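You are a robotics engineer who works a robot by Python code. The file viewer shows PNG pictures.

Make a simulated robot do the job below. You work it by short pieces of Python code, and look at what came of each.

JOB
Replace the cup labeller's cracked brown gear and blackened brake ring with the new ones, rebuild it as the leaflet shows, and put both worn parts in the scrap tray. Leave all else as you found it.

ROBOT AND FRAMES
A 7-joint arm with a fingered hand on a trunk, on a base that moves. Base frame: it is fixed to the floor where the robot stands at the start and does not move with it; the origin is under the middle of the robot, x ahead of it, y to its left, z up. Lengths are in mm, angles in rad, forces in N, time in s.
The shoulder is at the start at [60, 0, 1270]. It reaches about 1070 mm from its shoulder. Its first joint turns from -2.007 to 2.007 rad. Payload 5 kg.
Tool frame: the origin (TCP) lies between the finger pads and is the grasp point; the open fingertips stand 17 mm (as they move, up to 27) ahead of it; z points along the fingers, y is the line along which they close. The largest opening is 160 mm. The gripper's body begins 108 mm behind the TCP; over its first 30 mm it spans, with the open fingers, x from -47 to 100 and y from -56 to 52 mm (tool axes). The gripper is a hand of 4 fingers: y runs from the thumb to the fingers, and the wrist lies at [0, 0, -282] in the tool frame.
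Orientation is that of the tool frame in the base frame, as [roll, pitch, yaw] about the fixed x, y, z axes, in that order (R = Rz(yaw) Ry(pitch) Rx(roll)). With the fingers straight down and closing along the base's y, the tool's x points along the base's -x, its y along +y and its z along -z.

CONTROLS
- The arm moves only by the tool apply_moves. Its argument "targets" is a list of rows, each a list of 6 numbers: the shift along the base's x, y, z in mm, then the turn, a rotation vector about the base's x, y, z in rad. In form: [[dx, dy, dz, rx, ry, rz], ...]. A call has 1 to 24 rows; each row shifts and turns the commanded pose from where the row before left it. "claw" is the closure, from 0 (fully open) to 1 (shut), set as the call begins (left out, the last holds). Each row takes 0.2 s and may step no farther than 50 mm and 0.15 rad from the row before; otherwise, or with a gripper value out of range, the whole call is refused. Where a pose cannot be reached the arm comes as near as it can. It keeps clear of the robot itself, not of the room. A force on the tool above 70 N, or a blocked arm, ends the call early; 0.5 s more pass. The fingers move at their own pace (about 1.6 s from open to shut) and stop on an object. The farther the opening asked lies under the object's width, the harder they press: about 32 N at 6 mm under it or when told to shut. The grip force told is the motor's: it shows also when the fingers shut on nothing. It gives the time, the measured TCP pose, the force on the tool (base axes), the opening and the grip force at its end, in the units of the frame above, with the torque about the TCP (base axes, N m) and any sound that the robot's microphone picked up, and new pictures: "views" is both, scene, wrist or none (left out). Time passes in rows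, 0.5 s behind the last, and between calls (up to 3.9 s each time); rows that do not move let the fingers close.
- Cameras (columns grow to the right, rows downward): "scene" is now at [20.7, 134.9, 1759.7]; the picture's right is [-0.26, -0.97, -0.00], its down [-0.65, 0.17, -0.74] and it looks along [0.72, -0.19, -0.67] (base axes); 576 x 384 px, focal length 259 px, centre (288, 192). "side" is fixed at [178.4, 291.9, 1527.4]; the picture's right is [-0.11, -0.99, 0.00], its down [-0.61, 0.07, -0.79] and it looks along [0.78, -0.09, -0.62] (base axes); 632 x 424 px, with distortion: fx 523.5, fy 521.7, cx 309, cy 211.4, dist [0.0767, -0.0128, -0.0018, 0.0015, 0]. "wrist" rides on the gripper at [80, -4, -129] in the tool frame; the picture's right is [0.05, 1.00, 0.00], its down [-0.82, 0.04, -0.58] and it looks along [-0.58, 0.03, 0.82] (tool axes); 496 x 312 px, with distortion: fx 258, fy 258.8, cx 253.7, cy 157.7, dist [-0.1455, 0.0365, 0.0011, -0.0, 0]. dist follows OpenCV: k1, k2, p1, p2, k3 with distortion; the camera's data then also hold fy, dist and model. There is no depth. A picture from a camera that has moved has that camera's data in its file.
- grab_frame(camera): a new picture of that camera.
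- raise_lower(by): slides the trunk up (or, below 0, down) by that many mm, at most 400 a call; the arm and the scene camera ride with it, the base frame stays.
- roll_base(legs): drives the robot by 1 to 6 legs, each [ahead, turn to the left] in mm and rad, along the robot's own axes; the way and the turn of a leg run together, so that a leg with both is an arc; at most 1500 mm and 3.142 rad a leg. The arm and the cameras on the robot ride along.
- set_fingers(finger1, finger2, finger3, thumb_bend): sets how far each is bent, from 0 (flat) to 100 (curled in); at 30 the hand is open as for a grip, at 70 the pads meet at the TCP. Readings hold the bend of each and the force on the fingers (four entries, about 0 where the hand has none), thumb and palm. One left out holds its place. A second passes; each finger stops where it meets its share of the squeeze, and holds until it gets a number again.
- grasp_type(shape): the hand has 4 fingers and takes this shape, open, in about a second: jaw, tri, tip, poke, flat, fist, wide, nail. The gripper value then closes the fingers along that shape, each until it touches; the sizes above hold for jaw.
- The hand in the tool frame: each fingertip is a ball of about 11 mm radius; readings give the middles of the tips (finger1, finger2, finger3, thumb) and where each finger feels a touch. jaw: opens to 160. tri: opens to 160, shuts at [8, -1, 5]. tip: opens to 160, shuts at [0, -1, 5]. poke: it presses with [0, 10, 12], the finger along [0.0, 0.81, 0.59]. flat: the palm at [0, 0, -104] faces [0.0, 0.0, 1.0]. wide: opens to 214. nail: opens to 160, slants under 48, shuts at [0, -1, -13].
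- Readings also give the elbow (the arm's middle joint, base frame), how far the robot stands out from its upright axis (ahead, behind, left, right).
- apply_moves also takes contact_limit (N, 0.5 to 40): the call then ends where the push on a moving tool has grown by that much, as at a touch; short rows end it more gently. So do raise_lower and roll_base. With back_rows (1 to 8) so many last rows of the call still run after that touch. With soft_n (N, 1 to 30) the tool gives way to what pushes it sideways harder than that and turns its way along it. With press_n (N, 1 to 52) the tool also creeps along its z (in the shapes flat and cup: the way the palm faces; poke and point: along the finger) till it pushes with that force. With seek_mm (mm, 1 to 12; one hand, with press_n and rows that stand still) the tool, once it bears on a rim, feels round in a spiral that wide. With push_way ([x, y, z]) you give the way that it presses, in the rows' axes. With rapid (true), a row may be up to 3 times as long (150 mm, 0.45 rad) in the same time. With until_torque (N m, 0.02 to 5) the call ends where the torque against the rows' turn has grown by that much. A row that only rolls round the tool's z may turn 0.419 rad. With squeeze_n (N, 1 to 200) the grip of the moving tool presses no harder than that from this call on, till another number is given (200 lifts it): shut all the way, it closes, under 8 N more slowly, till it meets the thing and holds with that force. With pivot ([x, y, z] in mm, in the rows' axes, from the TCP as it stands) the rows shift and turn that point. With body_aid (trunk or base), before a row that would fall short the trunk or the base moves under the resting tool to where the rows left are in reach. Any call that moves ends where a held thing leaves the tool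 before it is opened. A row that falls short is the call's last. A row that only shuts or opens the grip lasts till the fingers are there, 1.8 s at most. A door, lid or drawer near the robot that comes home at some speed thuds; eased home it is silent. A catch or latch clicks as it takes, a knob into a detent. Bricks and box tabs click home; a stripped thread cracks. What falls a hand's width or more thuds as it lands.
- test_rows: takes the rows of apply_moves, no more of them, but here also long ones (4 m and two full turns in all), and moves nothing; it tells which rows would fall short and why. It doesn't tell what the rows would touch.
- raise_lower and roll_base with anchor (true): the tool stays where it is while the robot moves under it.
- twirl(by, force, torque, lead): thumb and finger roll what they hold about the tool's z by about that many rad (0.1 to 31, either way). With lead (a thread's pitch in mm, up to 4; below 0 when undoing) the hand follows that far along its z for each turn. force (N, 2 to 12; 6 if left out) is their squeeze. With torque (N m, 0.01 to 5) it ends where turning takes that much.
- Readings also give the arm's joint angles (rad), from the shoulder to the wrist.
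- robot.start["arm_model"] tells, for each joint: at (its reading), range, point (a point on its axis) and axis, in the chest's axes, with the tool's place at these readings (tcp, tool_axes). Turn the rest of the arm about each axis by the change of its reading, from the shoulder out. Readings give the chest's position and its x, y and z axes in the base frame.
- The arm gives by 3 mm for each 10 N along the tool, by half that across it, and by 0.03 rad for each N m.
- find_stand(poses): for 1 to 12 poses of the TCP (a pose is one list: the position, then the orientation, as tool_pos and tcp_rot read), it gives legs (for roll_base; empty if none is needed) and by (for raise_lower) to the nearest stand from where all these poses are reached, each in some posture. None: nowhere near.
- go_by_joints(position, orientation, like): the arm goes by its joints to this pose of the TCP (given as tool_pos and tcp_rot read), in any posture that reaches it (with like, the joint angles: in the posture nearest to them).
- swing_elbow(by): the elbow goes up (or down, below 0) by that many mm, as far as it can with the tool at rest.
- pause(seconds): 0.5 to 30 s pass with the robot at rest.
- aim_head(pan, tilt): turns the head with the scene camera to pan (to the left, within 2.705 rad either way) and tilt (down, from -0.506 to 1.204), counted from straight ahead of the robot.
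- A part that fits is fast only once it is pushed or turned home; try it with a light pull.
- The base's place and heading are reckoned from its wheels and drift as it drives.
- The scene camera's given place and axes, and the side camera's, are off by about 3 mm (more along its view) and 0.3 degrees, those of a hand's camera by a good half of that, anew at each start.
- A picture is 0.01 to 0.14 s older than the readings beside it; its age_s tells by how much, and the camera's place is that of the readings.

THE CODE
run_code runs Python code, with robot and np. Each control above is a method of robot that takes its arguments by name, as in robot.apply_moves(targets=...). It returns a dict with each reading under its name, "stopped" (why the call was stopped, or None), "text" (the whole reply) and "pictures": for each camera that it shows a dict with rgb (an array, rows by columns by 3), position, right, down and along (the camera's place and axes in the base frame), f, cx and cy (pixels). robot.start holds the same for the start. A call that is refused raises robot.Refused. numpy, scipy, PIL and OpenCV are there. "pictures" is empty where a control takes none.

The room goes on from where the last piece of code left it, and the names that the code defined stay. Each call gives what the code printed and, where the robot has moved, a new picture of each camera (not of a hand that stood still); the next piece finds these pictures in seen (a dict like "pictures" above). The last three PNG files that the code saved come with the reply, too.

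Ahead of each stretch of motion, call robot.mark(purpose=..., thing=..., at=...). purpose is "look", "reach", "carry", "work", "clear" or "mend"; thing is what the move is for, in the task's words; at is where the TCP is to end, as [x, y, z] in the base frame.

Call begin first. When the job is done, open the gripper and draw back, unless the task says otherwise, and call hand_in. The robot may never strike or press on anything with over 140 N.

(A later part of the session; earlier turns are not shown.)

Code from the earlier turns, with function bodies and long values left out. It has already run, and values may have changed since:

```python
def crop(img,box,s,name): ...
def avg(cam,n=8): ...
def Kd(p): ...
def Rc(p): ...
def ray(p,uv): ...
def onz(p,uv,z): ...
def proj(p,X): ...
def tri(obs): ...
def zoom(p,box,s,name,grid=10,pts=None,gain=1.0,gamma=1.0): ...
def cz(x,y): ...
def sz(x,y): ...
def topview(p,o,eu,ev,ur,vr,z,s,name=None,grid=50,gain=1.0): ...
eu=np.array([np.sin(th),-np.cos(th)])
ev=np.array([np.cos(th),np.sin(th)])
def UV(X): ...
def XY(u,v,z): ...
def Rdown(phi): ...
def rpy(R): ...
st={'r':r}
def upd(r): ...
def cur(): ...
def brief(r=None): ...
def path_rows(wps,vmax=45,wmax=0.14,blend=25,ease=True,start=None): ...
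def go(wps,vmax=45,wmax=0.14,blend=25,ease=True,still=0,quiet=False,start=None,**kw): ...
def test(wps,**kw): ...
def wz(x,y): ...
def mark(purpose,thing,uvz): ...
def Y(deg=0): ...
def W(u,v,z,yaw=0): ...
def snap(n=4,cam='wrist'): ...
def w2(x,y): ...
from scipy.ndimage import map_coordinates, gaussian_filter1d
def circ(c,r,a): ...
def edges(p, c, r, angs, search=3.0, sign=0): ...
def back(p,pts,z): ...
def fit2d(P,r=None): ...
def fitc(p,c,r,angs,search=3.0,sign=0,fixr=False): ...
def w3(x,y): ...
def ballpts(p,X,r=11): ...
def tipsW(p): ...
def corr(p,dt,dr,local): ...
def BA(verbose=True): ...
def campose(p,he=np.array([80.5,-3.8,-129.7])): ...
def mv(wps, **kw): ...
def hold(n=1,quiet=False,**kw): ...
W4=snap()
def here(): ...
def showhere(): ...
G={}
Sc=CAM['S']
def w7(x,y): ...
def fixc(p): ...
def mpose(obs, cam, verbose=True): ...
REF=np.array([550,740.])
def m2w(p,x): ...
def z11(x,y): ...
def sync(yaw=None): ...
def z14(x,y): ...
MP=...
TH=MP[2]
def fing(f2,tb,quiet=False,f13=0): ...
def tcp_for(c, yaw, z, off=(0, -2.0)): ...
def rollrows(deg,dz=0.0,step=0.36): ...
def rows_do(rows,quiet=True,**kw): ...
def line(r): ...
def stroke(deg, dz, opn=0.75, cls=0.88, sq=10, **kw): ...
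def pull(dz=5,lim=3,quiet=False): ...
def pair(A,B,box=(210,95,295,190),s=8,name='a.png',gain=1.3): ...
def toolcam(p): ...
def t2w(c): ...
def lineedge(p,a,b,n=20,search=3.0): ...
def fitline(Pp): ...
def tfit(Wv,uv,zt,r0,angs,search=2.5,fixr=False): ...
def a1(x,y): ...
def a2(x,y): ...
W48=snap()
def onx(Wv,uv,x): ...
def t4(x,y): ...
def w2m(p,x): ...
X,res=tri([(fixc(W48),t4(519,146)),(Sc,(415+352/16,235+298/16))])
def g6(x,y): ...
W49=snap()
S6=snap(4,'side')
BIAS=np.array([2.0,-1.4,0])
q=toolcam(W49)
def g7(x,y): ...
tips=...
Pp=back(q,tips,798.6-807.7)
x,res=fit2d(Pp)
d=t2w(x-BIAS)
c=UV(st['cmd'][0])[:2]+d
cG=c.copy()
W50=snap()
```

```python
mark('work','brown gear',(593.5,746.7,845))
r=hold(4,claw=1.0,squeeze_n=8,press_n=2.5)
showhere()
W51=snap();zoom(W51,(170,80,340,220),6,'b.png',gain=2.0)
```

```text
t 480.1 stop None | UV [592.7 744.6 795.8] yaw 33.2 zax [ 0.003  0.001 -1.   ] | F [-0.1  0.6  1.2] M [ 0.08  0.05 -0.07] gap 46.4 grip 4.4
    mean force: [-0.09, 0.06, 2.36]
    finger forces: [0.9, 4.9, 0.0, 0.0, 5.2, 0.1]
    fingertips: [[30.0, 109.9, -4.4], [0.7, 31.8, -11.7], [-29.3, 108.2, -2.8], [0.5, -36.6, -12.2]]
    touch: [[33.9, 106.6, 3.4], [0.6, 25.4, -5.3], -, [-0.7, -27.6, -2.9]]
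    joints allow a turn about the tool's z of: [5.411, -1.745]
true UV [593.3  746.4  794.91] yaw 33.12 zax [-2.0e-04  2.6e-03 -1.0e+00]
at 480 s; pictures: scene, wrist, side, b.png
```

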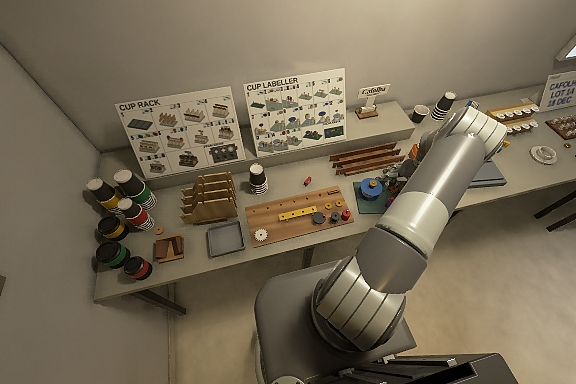

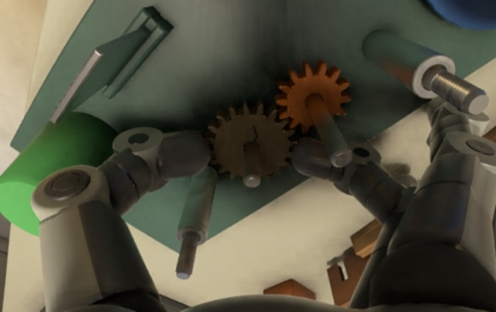

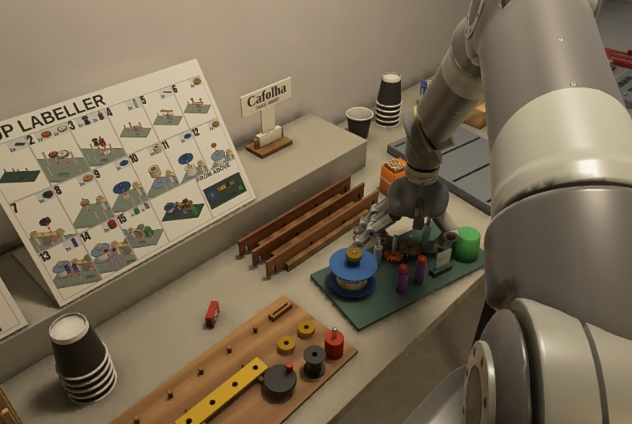

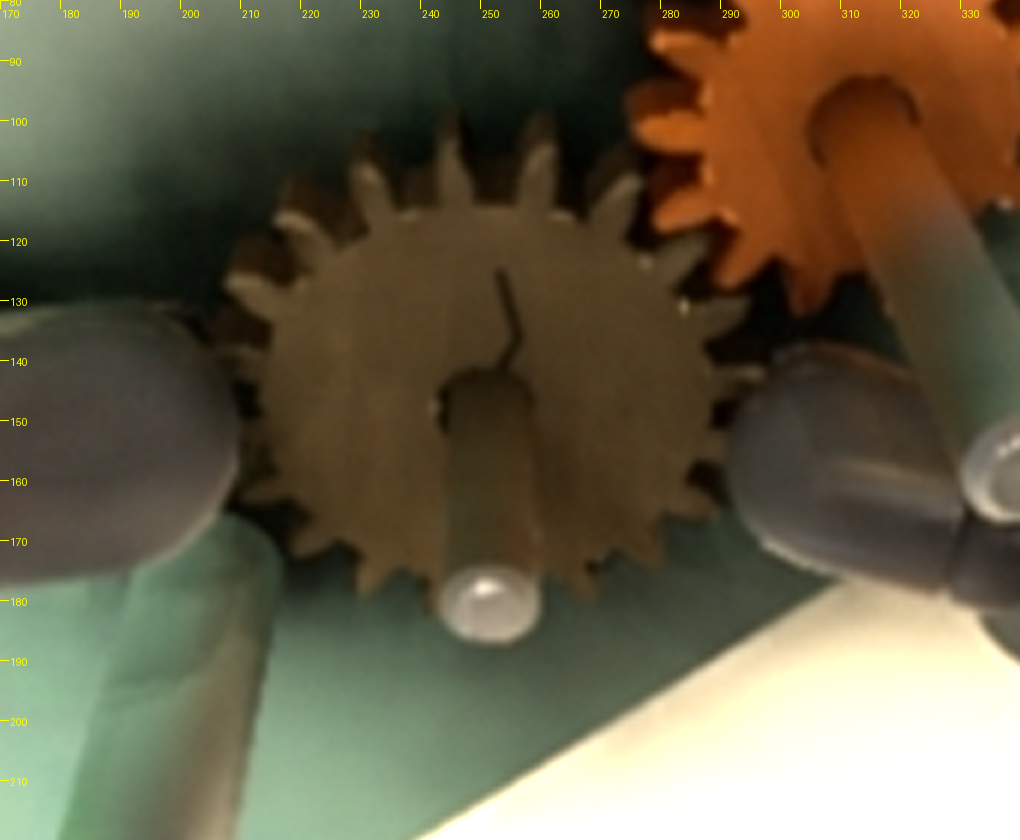

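```python
st['cmd']=(XY(cG[0],cG[1],795.5),Y(TH+46))
r=mv([W(cG[0],cG[1],845,TH+46)],vmax=4,ease=False)
showhere()
W52=snap();zoom(W52,(170,60,340,220),6,'b.png',gain=1.6)
S6=snap(4,'side');zoom(S6,(370,190,470,280),10,'c.png',gain=1.6)
```

```text
t 483.1 stop None | UV [591.9 747.4 844.7] yaw 33.2 zax [ 0.003 -0.001 -1.   ] | F [ 0.4  0.3 -0.9] M [-0.05  0.02  0.01] gap 46.3 grip 8.3
    finger forces: [0.0, 5.9, 0.0, 0.0, 5.9, 0.0]
    fingertips: [[29.6, 95.1, 5.0], [0.7, 31.8, -11.7], [-29.8, 93.8, 5.6], [0.1, -36.0, -13.7]]
    touch: [-, [0.9, 26.3, -2.2], -, [-0.6, -26.5, -2.4]]
    joints allow a turn about the tool's z of: [5.585, -1.745]
true UV [594.19 746.09 842.81] yaw 33.24 zax [-0.0014  0.0042 -1.    ]
at 483 s; pictures: scene, wrist, side, b.png, c.png
```

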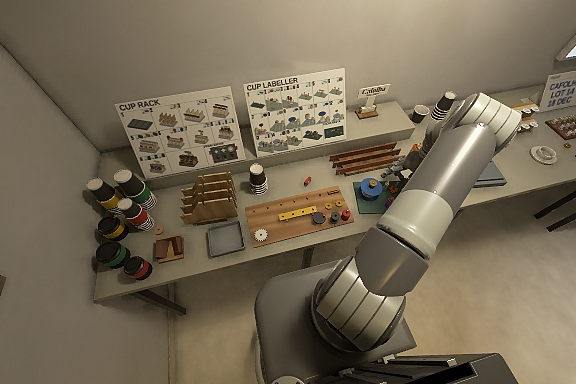

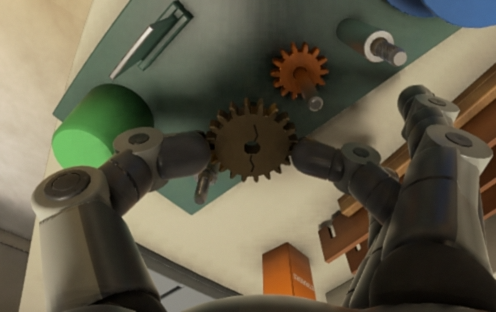

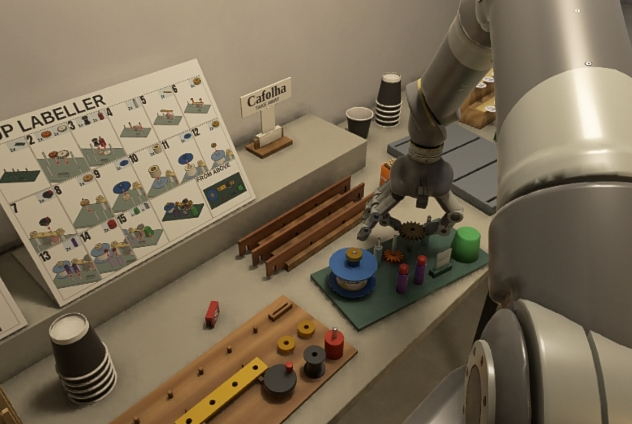

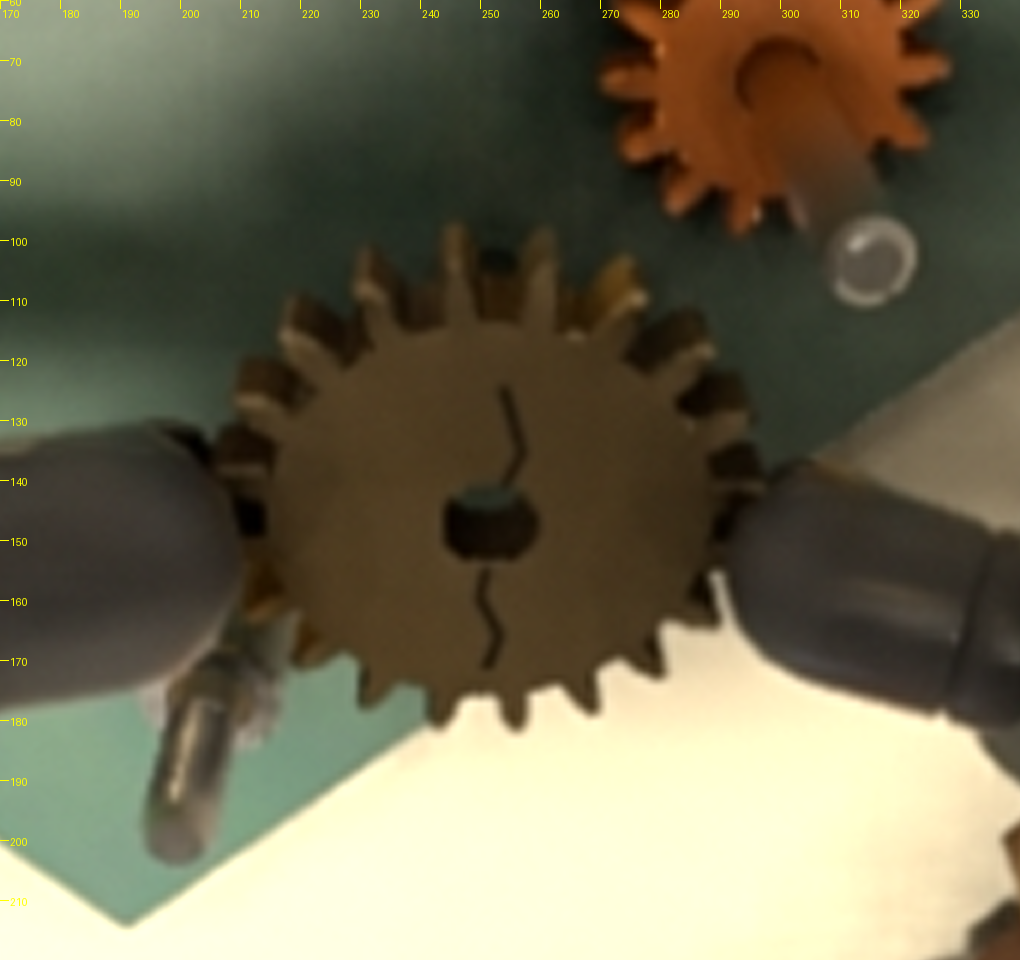

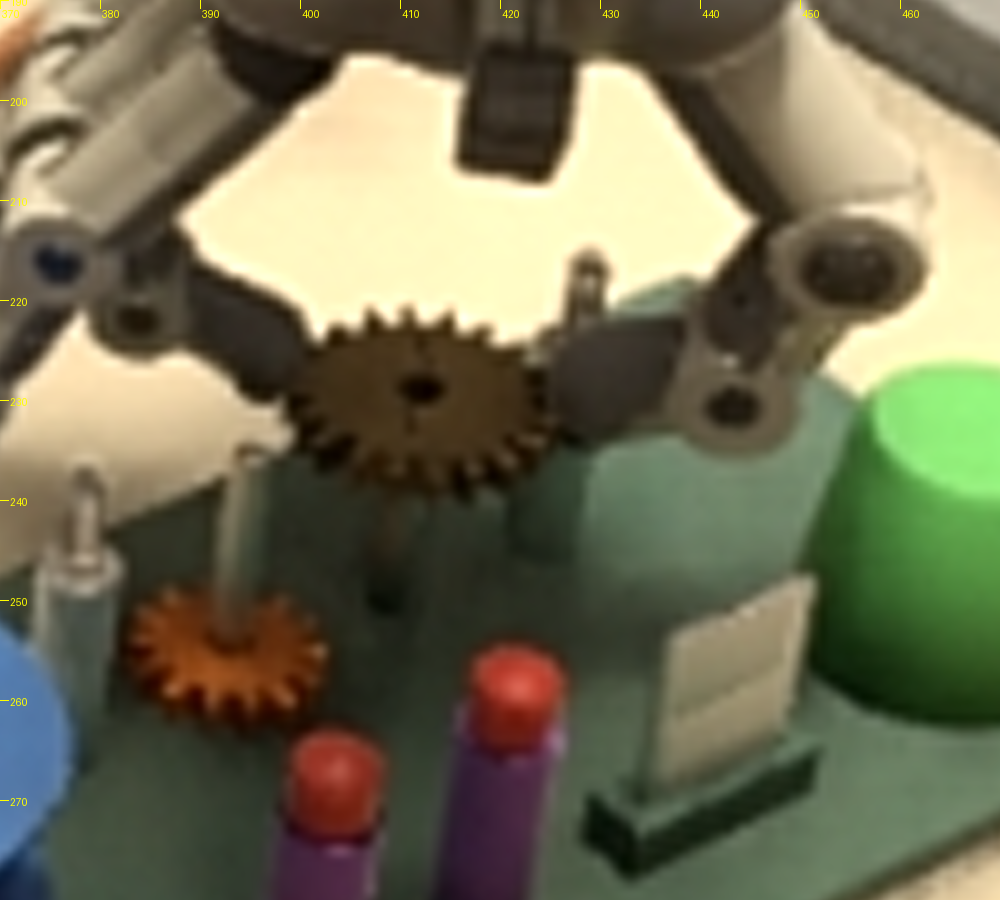

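```python
G['gear']=dict(cmd=cG.copy(),W=W52)
Cn=snap(3,'scene');topview(Cn,(0,0),eu,ev,(-600,100),(590,900),781,2,'b.png',grid=50,gain=1.3)
mark('carry','brown gear',(-190,710,790))
r=mv([W(cG[0],cG[1],905,TH+46),W(540,735,915,36),W(-60,700,905,125),W(-188,708,850,135)],blend=30,vmax=45)
showhere()
W53=snap();zoom(W53,(0,0,496,312),3,'a.png',gain=1.3,grid=20)
```

```text
t 487.5 stop None | UV [-189.1  708.5  849.6] yaw 135.0 zax [ 0.001  0.001 -1.   ] | F [ 0.2  0.1 -0.1] M [ 0.02 -0.03 -0.02] gap 46.3 grip 8.2
    finger forces: [0.1, 5.7, 0.0, 0.0, 5.6, 0.0]
    fingertips: [[29.6, 95.1, 5.0], [0.7, 31.8, -11.7], [-29.8, 93.8, 5.6], [0.1, -36.0, -13.7]]
    touch: [-, [0.1, 26.6, -1.6], -, [0.4, -26.9, -2.1]]
    joints allow a turn about the tool's z of: [6.109, -1.92]
true UV [-189.01  707.36  848.04] yaw 134.97 zax [ 9.e-04 -1.e-04 -1.e+00]
at 487 s; pictures: scene, wrist, side, b.png, a.png
```

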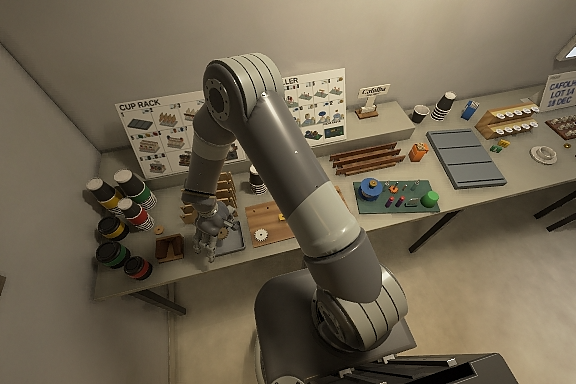

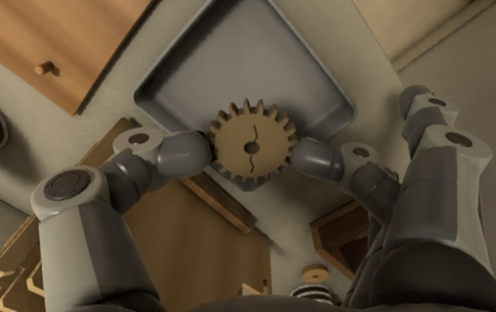

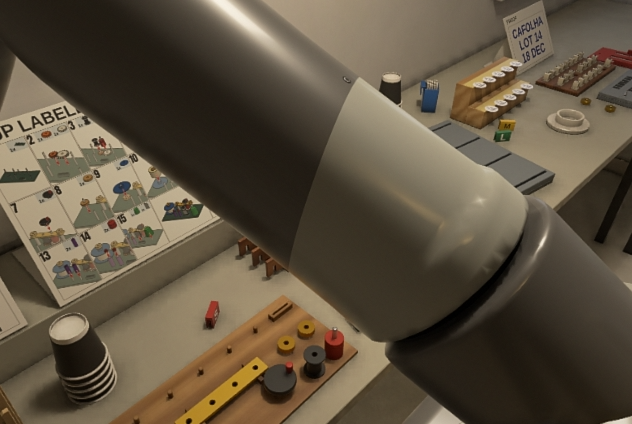

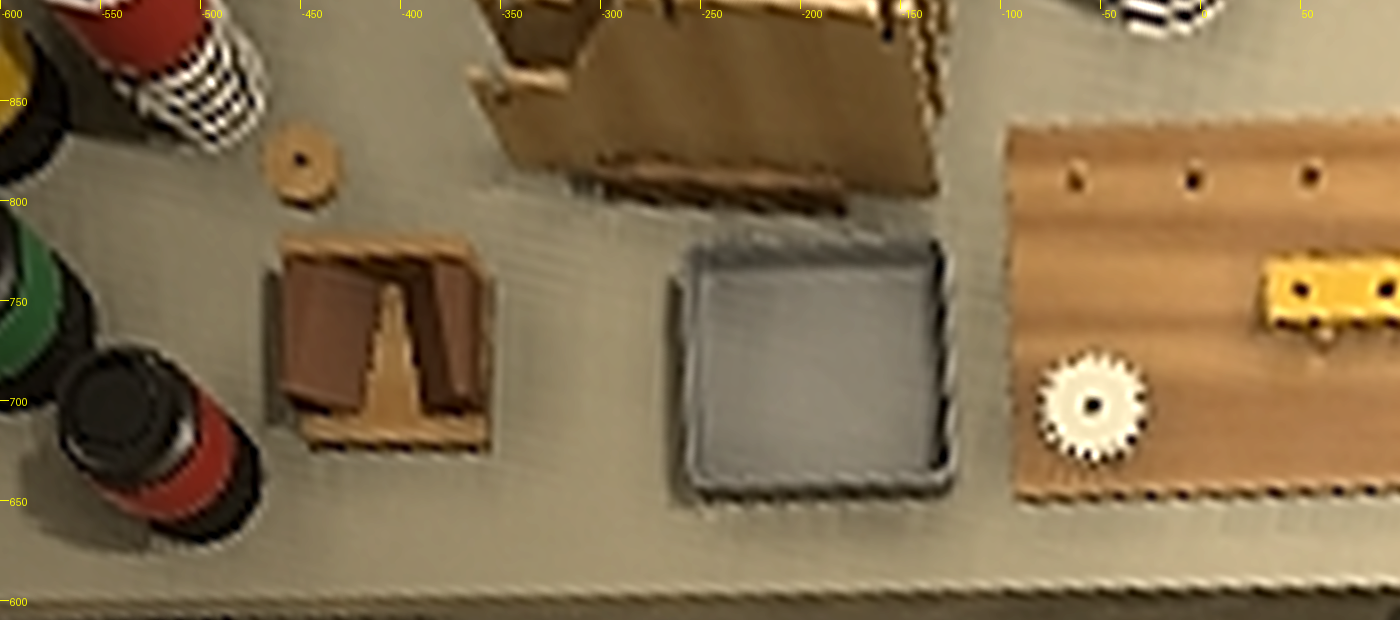

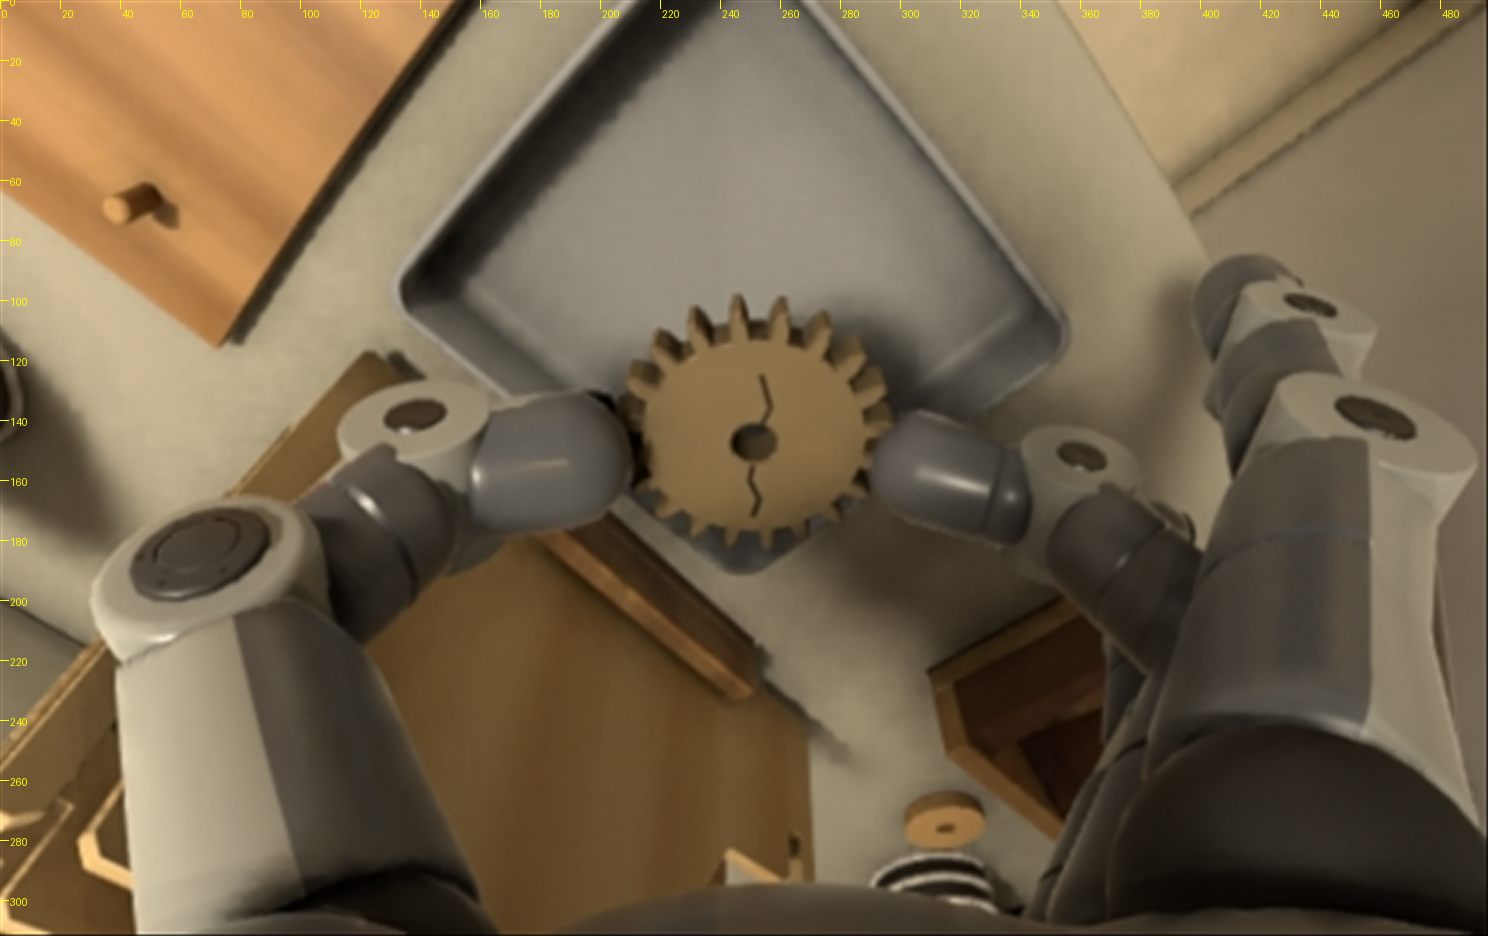

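```python
q=fixc(W53)
for uv_w,uv_c in (((133,96),None),((356,112),None),((247,191),None)):
    print([UV(onz(q,uv_w,z)).round(0) for z in (798,805)])
print('floor',back(q,[(155.5,97),(335,104)],781).round(0))
r=mv([W(-178,699,812,135)],vmax=25,quiet=True)
r=mv([W(-178,699,786,135)],vmax=4,contact_limit=3,ease=False)
mark('clear','brown gear',(-178,699,860))
r=hold(1,claw=0.66)
W54=snap();zoom(W54,(100,20,400,250),4,'a.png',gain=1.3,grid=20)
```

```text
[array([-120.,  768.,  798.]), array([-120.,  764.,  805.])]
[array([-244.,  651.,  798.]), array([-240.,  651.,  805.])]
[array([-247.,  769.,  798.]), array([-243.,  764.,  805.])]
floor [[-133.  766.  781.]
 [-237.  660.  781.]]
t 490.3 stop stopped in row 7: the force on the tool changed by as much as was asked; the commanded pose now lies on the row's line, as far along as the tool got | UV [-178.7  699.4  794. ] yaw 135.0 zax [-0.006  0.004 -1.   ] | F [ 0.9 -0.5  2. ] M [-0.13  0.14  0.04] gap 46.3 grip 8.1
    finger forces: [1.1, 5.8, 0.7, 0.0, 5.7, 0.0]
    fingertips: [[29.6, 95.1, 5.0], [0.7, 31.8, -11.7], [-29.8, 93.8, 5.6], [0.1, -36.0, -13.7]]
    touch: [[30.4, 94.9, 14.8], [0.0, 25.6, -2.0], [-29.3, 94.1, 14.0], [-0.6, -27.0, -2.0]]
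    joints allow a turn about the tool's z of: [6.109, -2.094]
    stopped in row 7: the force on the tool changed by as much as was asked; the commanded pose now lies on the row's line, as far along as the tool got
t 491.2 stop None | UV [-178.8  699.3  794.4] yaw 135.0 zax [-0.006  0.004 -1.   ] | F [0.6 0.7 2.3] M [-0.09  0.11  0.03] gap 50.8 grip 0.2
    mean force: [0.31, 0.15, 1.31]
    finger forces: [0.6, 0.5, 0.4, 0.0, 0.0, 0.1]
    fingertips: [[29.6, 95.1, 5.0], [0.5, 35.5, -9.7], [-29.8, 93.8, 5.6], [-0.2, -36.9, -10.1]]
    touch: [[29.6, 95.2, 13.8], [5.7, 65.0, -14.0], [-29.9, 94.4, 15.2], -]
    joints allow a turn about the tool's z of: [6.109, -2.094]
at 491 s; pictures: scene, wrist, side, a.png
```

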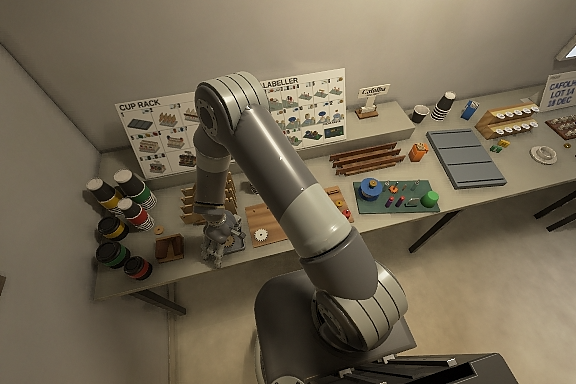

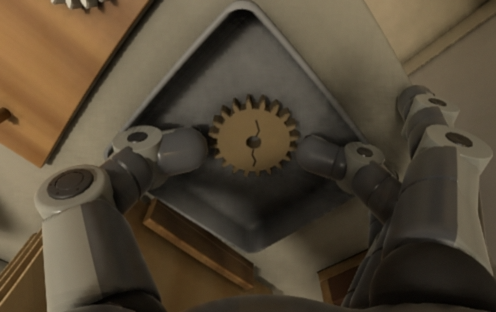

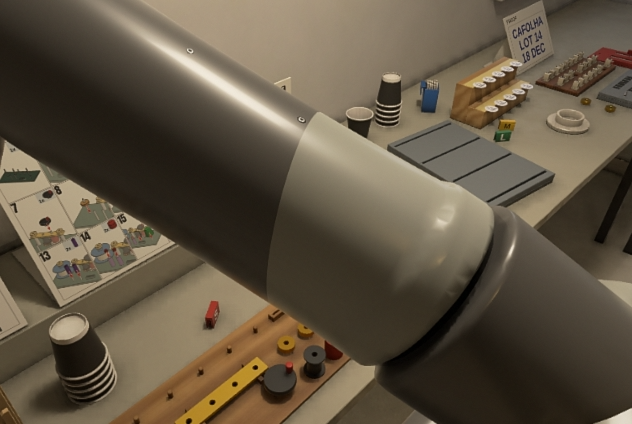

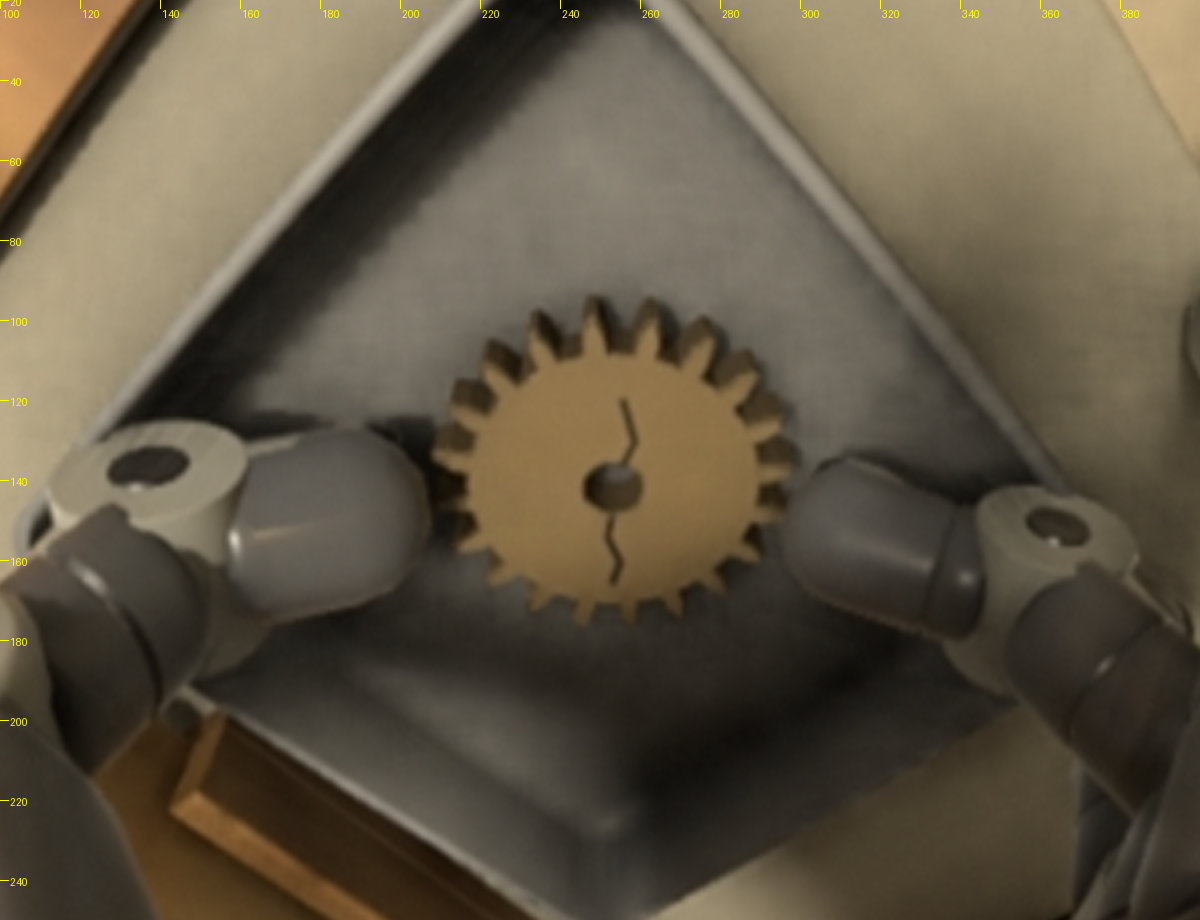

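```python
st['cmd']=(XY(-178.3,699.2,794.3),Y(135))
mark('reach','new gear',(-54,694,790))
r=mv([W(-178.3,699.2,845,135),W(-110,690,875,80),W(-54,694,835,30)],blend=25,claw=0.665)
showhere()
W55=snap();zoom(W55,(170,40,340,200),6,'a.png',gain=1.0)
```

```text
t 494.7 stop None | UV [-54.3 693.6 834.8] yaw 30.1 zax [ 0.    -0.002 -1.   ] | F [ 0.3 -0.1  0.4] M [-0.01 -0.03  0.  ] gap 53.5 grip 0.0
    finger forces: [0.1, 0.1, 0.0, 0.0, 0.0, 0.0]
    fingertips: [[30.2, 124.7, -15.8], [-0.2, 37.1, -6.9], [-30.3, 123.3, -14.8], [-0.2, -38.6, -8.4]]
    joints allow a turn about the tool's z of: [4.538, -3.84]
true UV [-53.28 693.18 834.45] yaw 30.16 zax [ 7.0e-04  2.3e-03 -1.0e+00]
at 495 s; pictures: scene, wrist, side, a.png
```

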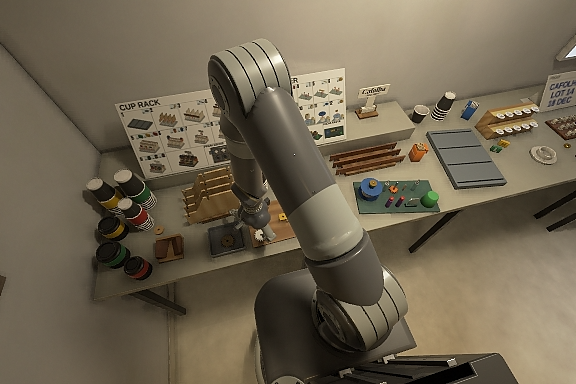

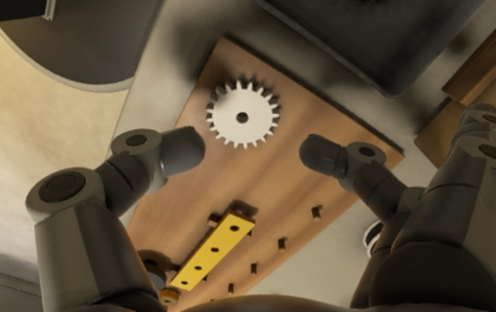

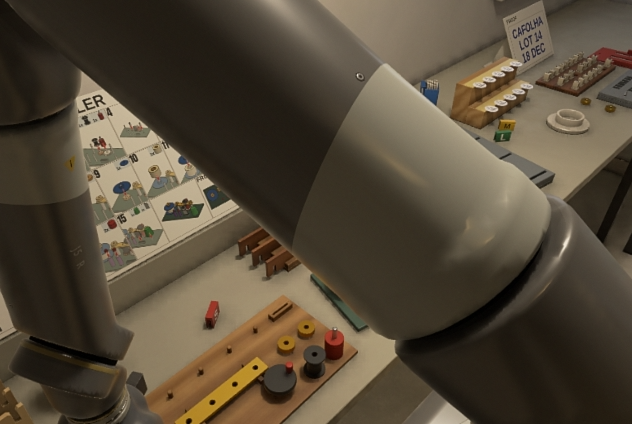

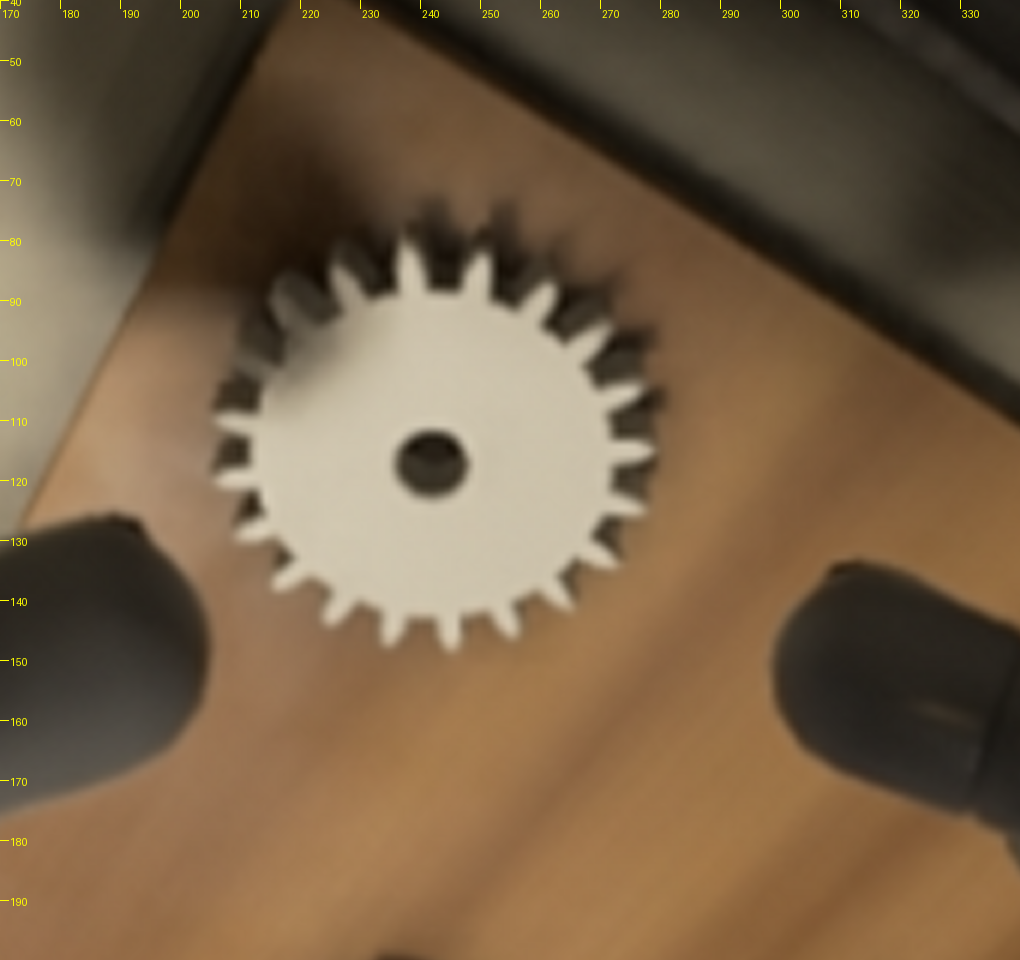

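```python
def sample(q,c,r,angs):
    uv=proj(q,circ(c,r,angs));img=q['rgb'].astype(float)
    return np.stack([map_coordinates(img[...,k],[uv[:,1],uv[:,0]],order=1) for k in range(3)],1)
def phase(q,c,r,n,a0=0,a1=360,w=(1,1,1)):
    a=np.arange(a0,a1,0.5);s=sample(q,c,r,a)@np.array(w,float);s=s-gaussian_filter1d(s,720/n*0.8,mode='nearest')
    z=(s*np.exp(1j*np.radians(a*n))).mean();return np.degrees(np.angle(z))/n,abs(z)
q=toolcam(W55)
for z in (792,794,796):
    c,r_,res=tfit(W55,(242,117.3),z-834.6,4.5,np.arange(0,360,10),2)
    tips=[(170+x/6,40+y/6) for x,y in [(213,420),(215,480),(233,537),(272,590),(326,627),(387,648),(452,652),(517,638),(573,610),(620,568),(646,511),(654,449),(641,386),(610,323),(555,283),(485,252),(405,240)]]
    x,rs=fit2d(back(q,tips,z-834.6))
    print(z,c.round(2),round(r_,2),x.round(2),np.round(phase(q,c,25,20),2))
q=toolcam(W52);c,r_,res=tfit(W52,(251.7,147),4,4.5,np.r_[np.arange(-100,101,10)],2);print('old in hand',c.round(2),r_,np.round(phase(q,c,25,20,-60,60,w=(-1,-1,-1)),2))
```

```text
792 [  5.33  -8.81 -42.6 ] 4.24 [ 5.31 -8.71 27.59] [ 7.22 80.64]
794 [  4.34  -8.76 -40.6 ] 4.19 [ 4.32 -8.66 27.27] [ 7.23 76.72]
796 [  3.35  -8.71 -38.6 ] 4.14 [ 3.33 -8.61 26.95] [ 7.23 71.75]
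old in hand [ 0.94 -1.4   4.  ] 4.543468444058774 [ 8.68 46.17]
at 495 s; pictures: none, as the robot has not moved
```

```python
c=UV(st['cmd'][0])[:2]+t2w(np.array([5.0,-8.7,0])-BIAS);print(c)
r=mv([W(c[0],c[1],812,10.3),W(c[0],c[1],800,10.3)],vmax=15,blend=5,quiet=True)
W56=snap(3);q=toolcam(W56);zt=793-showhere()[2]
cc,r_,res=tfit(W56,(251,140),zt,4.3,np.arange(0,360,10),4);print(cc.round(2),r_,res,np.round(phase(q,cc,25,20,-60,60),2))
zoom(W56,(170,80,340,220),6,'a.png',gain=1.0)
```

```text
[-47.75192379 689.17801455]
true UV [-47.51 688.5  798.73] yaw 10.3 zax [ 0.0023 -0.003  -1.    ]
[ 1.97 -0.33 -5.73] 4.367180737011914 0.06962244626465708 [-8.84 53.31]
at 496 s; pictures: scene, wrist, side, a.png
```

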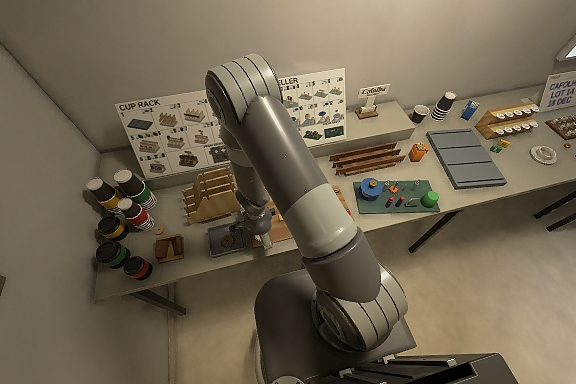

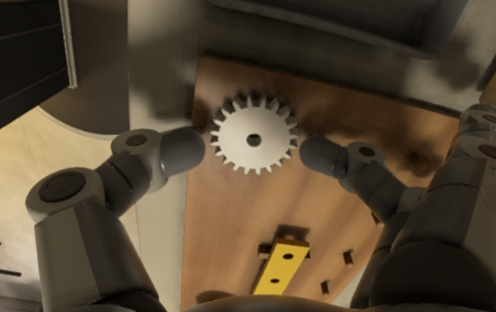

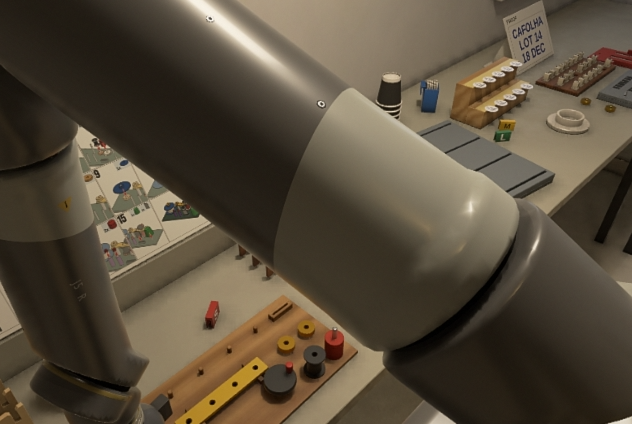

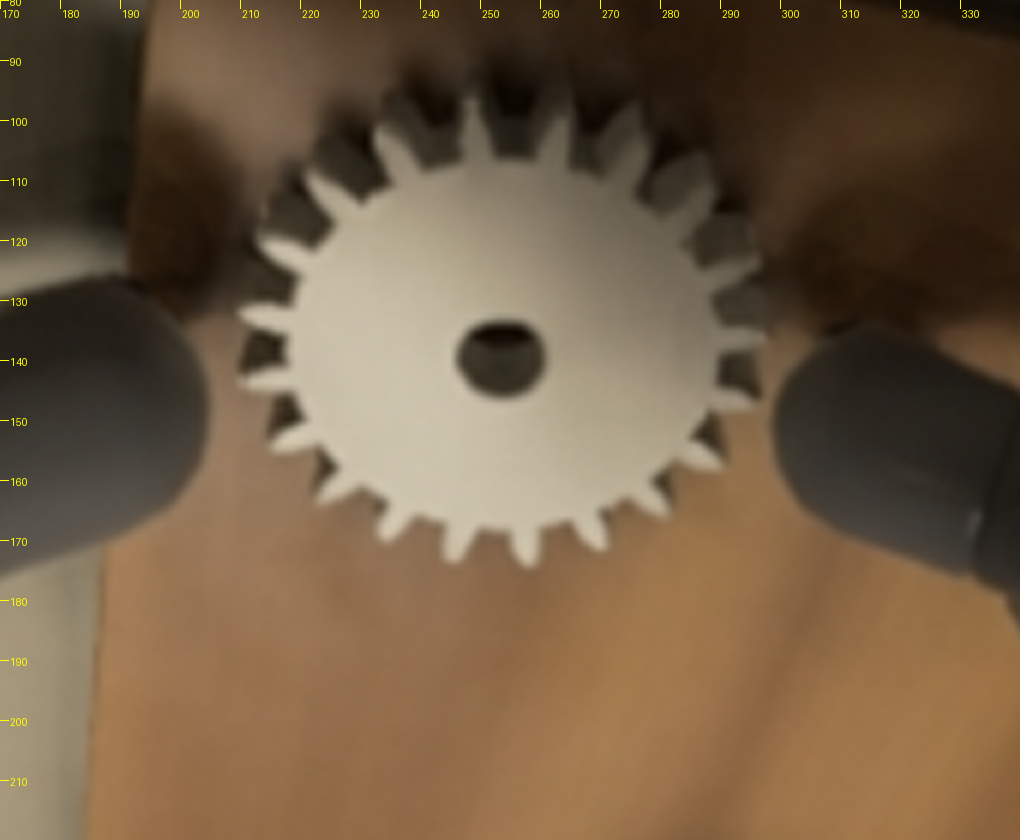

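```python
import inspect
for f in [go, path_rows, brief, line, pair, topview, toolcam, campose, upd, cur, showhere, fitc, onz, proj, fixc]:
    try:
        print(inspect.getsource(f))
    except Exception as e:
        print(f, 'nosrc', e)
Wn=snap(3)
zoom(Wn,(0,0,496,312),2,'a.png',grid=50)
Sn=snap(2,'side')
zoom(Sn,(0,0,632,424),2,'b.png',grid=50)
print(t2w(cc-BIAS))
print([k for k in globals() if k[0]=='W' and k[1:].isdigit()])
```

```text
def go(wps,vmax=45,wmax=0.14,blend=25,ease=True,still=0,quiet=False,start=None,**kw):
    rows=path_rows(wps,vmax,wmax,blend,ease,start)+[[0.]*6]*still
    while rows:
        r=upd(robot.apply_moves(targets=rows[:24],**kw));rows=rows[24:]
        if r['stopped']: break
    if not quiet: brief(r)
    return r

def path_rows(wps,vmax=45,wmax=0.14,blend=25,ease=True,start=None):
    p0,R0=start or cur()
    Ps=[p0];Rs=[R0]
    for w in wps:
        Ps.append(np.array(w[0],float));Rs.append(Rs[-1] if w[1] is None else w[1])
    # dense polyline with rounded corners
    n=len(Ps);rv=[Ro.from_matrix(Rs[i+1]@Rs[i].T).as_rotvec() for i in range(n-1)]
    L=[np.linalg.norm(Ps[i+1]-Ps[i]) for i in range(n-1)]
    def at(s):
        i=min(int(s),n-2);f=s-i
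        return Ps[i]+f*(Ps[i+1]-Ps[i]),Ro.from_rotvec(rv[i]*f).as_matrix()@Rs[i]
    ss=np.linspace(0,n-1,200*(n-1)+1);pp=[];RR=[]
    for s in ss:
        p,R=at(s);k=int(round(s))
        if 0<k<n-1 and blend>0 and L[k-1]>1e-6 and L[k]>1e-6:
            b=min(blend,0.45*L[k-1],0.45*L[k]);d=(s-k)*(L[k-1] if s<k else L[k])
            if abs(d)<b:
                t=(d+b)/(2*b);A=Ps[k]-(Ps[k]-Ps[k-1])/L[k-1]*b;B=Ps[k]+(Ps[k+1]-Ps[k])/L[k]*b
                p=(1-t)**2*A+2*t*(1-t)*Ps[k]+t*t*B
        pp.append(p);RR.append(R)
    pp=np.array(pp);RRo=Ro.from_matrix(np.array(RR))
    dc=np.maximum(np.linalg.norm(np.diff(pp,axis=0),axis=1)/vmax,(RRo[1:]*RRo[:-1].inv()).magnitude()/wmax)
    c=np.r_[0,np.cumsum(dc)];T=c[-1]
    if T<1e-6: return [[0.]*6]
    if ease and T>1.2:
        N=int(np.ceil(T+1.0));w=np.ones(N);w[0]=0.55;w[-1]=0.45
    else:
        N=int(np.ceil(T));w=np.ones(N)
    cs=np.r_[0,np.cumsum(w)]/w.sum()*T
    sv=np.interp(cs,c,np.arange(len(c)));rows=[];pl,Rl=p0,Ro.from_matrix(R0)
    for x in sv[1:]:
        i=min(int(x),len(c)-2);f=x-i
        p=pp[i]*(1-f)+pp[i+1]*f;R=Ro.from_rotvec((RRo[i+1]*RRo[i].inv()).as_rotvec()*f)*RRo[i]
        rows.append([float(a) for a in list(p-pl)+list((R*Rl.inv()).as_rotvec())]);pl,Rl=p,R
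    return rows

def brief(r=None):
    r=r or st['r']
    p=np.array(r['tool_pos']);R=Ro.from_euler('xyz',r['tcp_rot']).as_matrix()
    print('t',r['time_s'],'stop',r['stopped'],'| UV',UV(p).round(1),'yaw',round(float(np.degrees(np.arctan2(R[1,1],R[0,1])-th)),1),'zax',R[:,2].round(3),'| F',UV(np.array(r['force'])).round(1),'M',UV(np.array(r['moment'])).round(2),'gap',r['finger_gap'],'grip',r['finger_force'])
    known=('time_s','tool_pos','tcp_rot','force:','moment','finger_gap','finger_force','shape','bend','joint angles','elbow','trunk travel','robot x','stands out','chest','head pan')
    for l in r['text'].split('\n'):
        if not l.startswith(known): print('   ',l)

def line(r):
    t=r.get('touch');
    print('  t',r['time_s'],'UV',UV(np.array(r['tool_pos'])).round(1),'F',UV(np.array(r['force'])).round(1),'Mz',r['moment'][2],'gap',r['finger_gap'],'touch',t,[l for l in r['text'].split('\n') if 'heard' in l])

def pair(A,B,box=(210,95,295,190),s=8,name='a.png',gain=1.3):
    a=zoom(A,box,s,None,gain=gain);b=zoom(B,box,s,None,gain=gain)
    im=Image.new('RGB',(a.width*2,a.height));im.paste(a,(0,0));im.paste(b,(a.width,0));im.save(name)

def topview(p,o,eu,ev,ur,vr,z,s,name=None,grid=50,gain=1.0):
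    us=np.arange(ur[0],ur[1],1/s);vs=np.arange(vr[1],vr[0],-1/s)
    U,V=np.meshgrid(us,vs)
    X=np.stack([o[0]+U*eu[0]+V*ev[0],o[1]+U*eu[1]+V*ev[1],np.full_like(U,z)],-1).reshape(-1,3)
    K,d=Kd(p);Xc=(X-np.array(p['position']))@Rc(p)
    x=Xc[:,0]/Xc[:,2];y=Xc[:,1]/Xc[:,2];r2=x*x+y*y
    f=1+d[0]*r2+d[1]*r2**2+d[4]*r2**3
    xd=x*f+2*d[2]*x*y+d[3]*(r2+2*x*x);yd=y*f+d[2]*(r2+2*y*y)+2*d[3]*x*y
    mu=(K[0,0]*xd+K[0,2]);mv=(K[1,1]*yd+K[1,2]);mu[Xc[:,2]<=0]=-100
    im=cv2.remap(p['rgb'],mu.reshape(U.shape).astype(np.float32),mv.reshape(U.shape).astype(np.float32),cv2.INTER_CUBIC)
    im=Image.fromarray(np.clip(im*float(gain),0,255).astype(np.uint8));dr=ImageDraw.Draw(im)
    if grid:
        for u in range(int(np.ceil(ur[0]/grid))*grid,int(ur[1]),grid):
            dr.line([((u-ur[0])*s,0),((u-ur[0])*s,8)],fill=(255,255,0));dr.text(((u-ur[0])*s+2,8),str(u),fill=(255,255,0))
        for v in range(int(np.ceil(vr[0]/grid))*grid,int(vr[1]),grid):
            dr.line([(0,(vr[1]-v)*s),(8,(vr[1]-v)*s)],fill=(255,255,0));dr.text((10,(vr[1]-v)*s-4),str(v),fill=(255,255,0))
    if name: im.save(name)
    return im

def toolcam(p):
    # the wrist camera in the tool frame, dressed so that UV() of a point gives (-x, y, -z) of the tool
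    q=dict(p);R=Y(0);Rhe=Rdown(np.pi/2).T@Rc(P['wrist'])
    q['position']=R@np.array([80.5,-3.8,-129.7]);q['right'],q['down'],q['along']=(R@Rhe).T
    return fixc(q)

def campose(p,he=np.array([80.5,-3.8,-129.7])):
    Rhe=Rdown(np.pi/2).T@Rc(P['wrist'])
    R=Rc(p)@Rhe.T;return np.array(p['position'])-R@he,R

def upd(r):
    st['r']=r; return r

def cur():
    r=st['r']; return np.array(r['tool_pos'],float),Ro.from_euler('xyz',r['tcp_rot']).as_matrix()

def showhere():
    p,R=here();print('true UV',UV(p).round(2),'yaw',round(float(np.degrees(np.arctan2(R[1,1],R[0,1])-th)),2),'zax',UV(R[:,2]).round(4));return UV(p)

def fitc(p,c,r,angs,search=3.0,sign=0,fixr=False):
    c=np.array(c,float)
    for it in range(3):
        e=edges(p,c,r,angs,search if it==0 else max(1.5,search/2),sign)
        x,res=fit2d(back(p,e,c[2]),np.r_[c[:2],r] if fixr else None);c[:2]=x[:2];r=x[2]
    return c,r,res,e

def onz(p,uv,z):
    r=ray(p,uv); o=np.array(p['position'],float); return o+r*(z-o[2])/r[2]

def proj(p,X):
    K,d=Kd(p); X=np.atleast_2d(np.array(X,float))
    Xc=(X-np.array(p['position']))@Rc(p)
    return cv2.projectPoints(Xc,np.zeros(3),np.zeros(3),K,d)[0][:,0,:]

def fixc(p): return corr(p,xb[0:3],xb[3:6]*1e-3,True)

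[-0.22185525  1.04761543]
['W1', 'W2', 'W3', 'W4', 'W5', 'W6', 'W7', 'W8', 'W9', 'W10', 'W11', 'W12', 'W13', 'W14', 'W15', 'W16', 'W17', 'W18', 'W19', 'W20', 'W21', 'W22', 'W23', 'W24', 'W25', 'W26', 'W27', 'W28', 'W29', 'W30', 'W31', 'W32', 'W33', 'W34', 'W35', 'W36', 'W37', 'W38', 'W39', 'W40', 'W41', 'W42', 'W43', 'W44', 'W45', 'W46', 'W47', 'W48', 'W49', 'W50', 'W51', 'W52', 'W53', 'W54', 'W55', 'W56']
at 496 s; pictures: a.png, b.png
```

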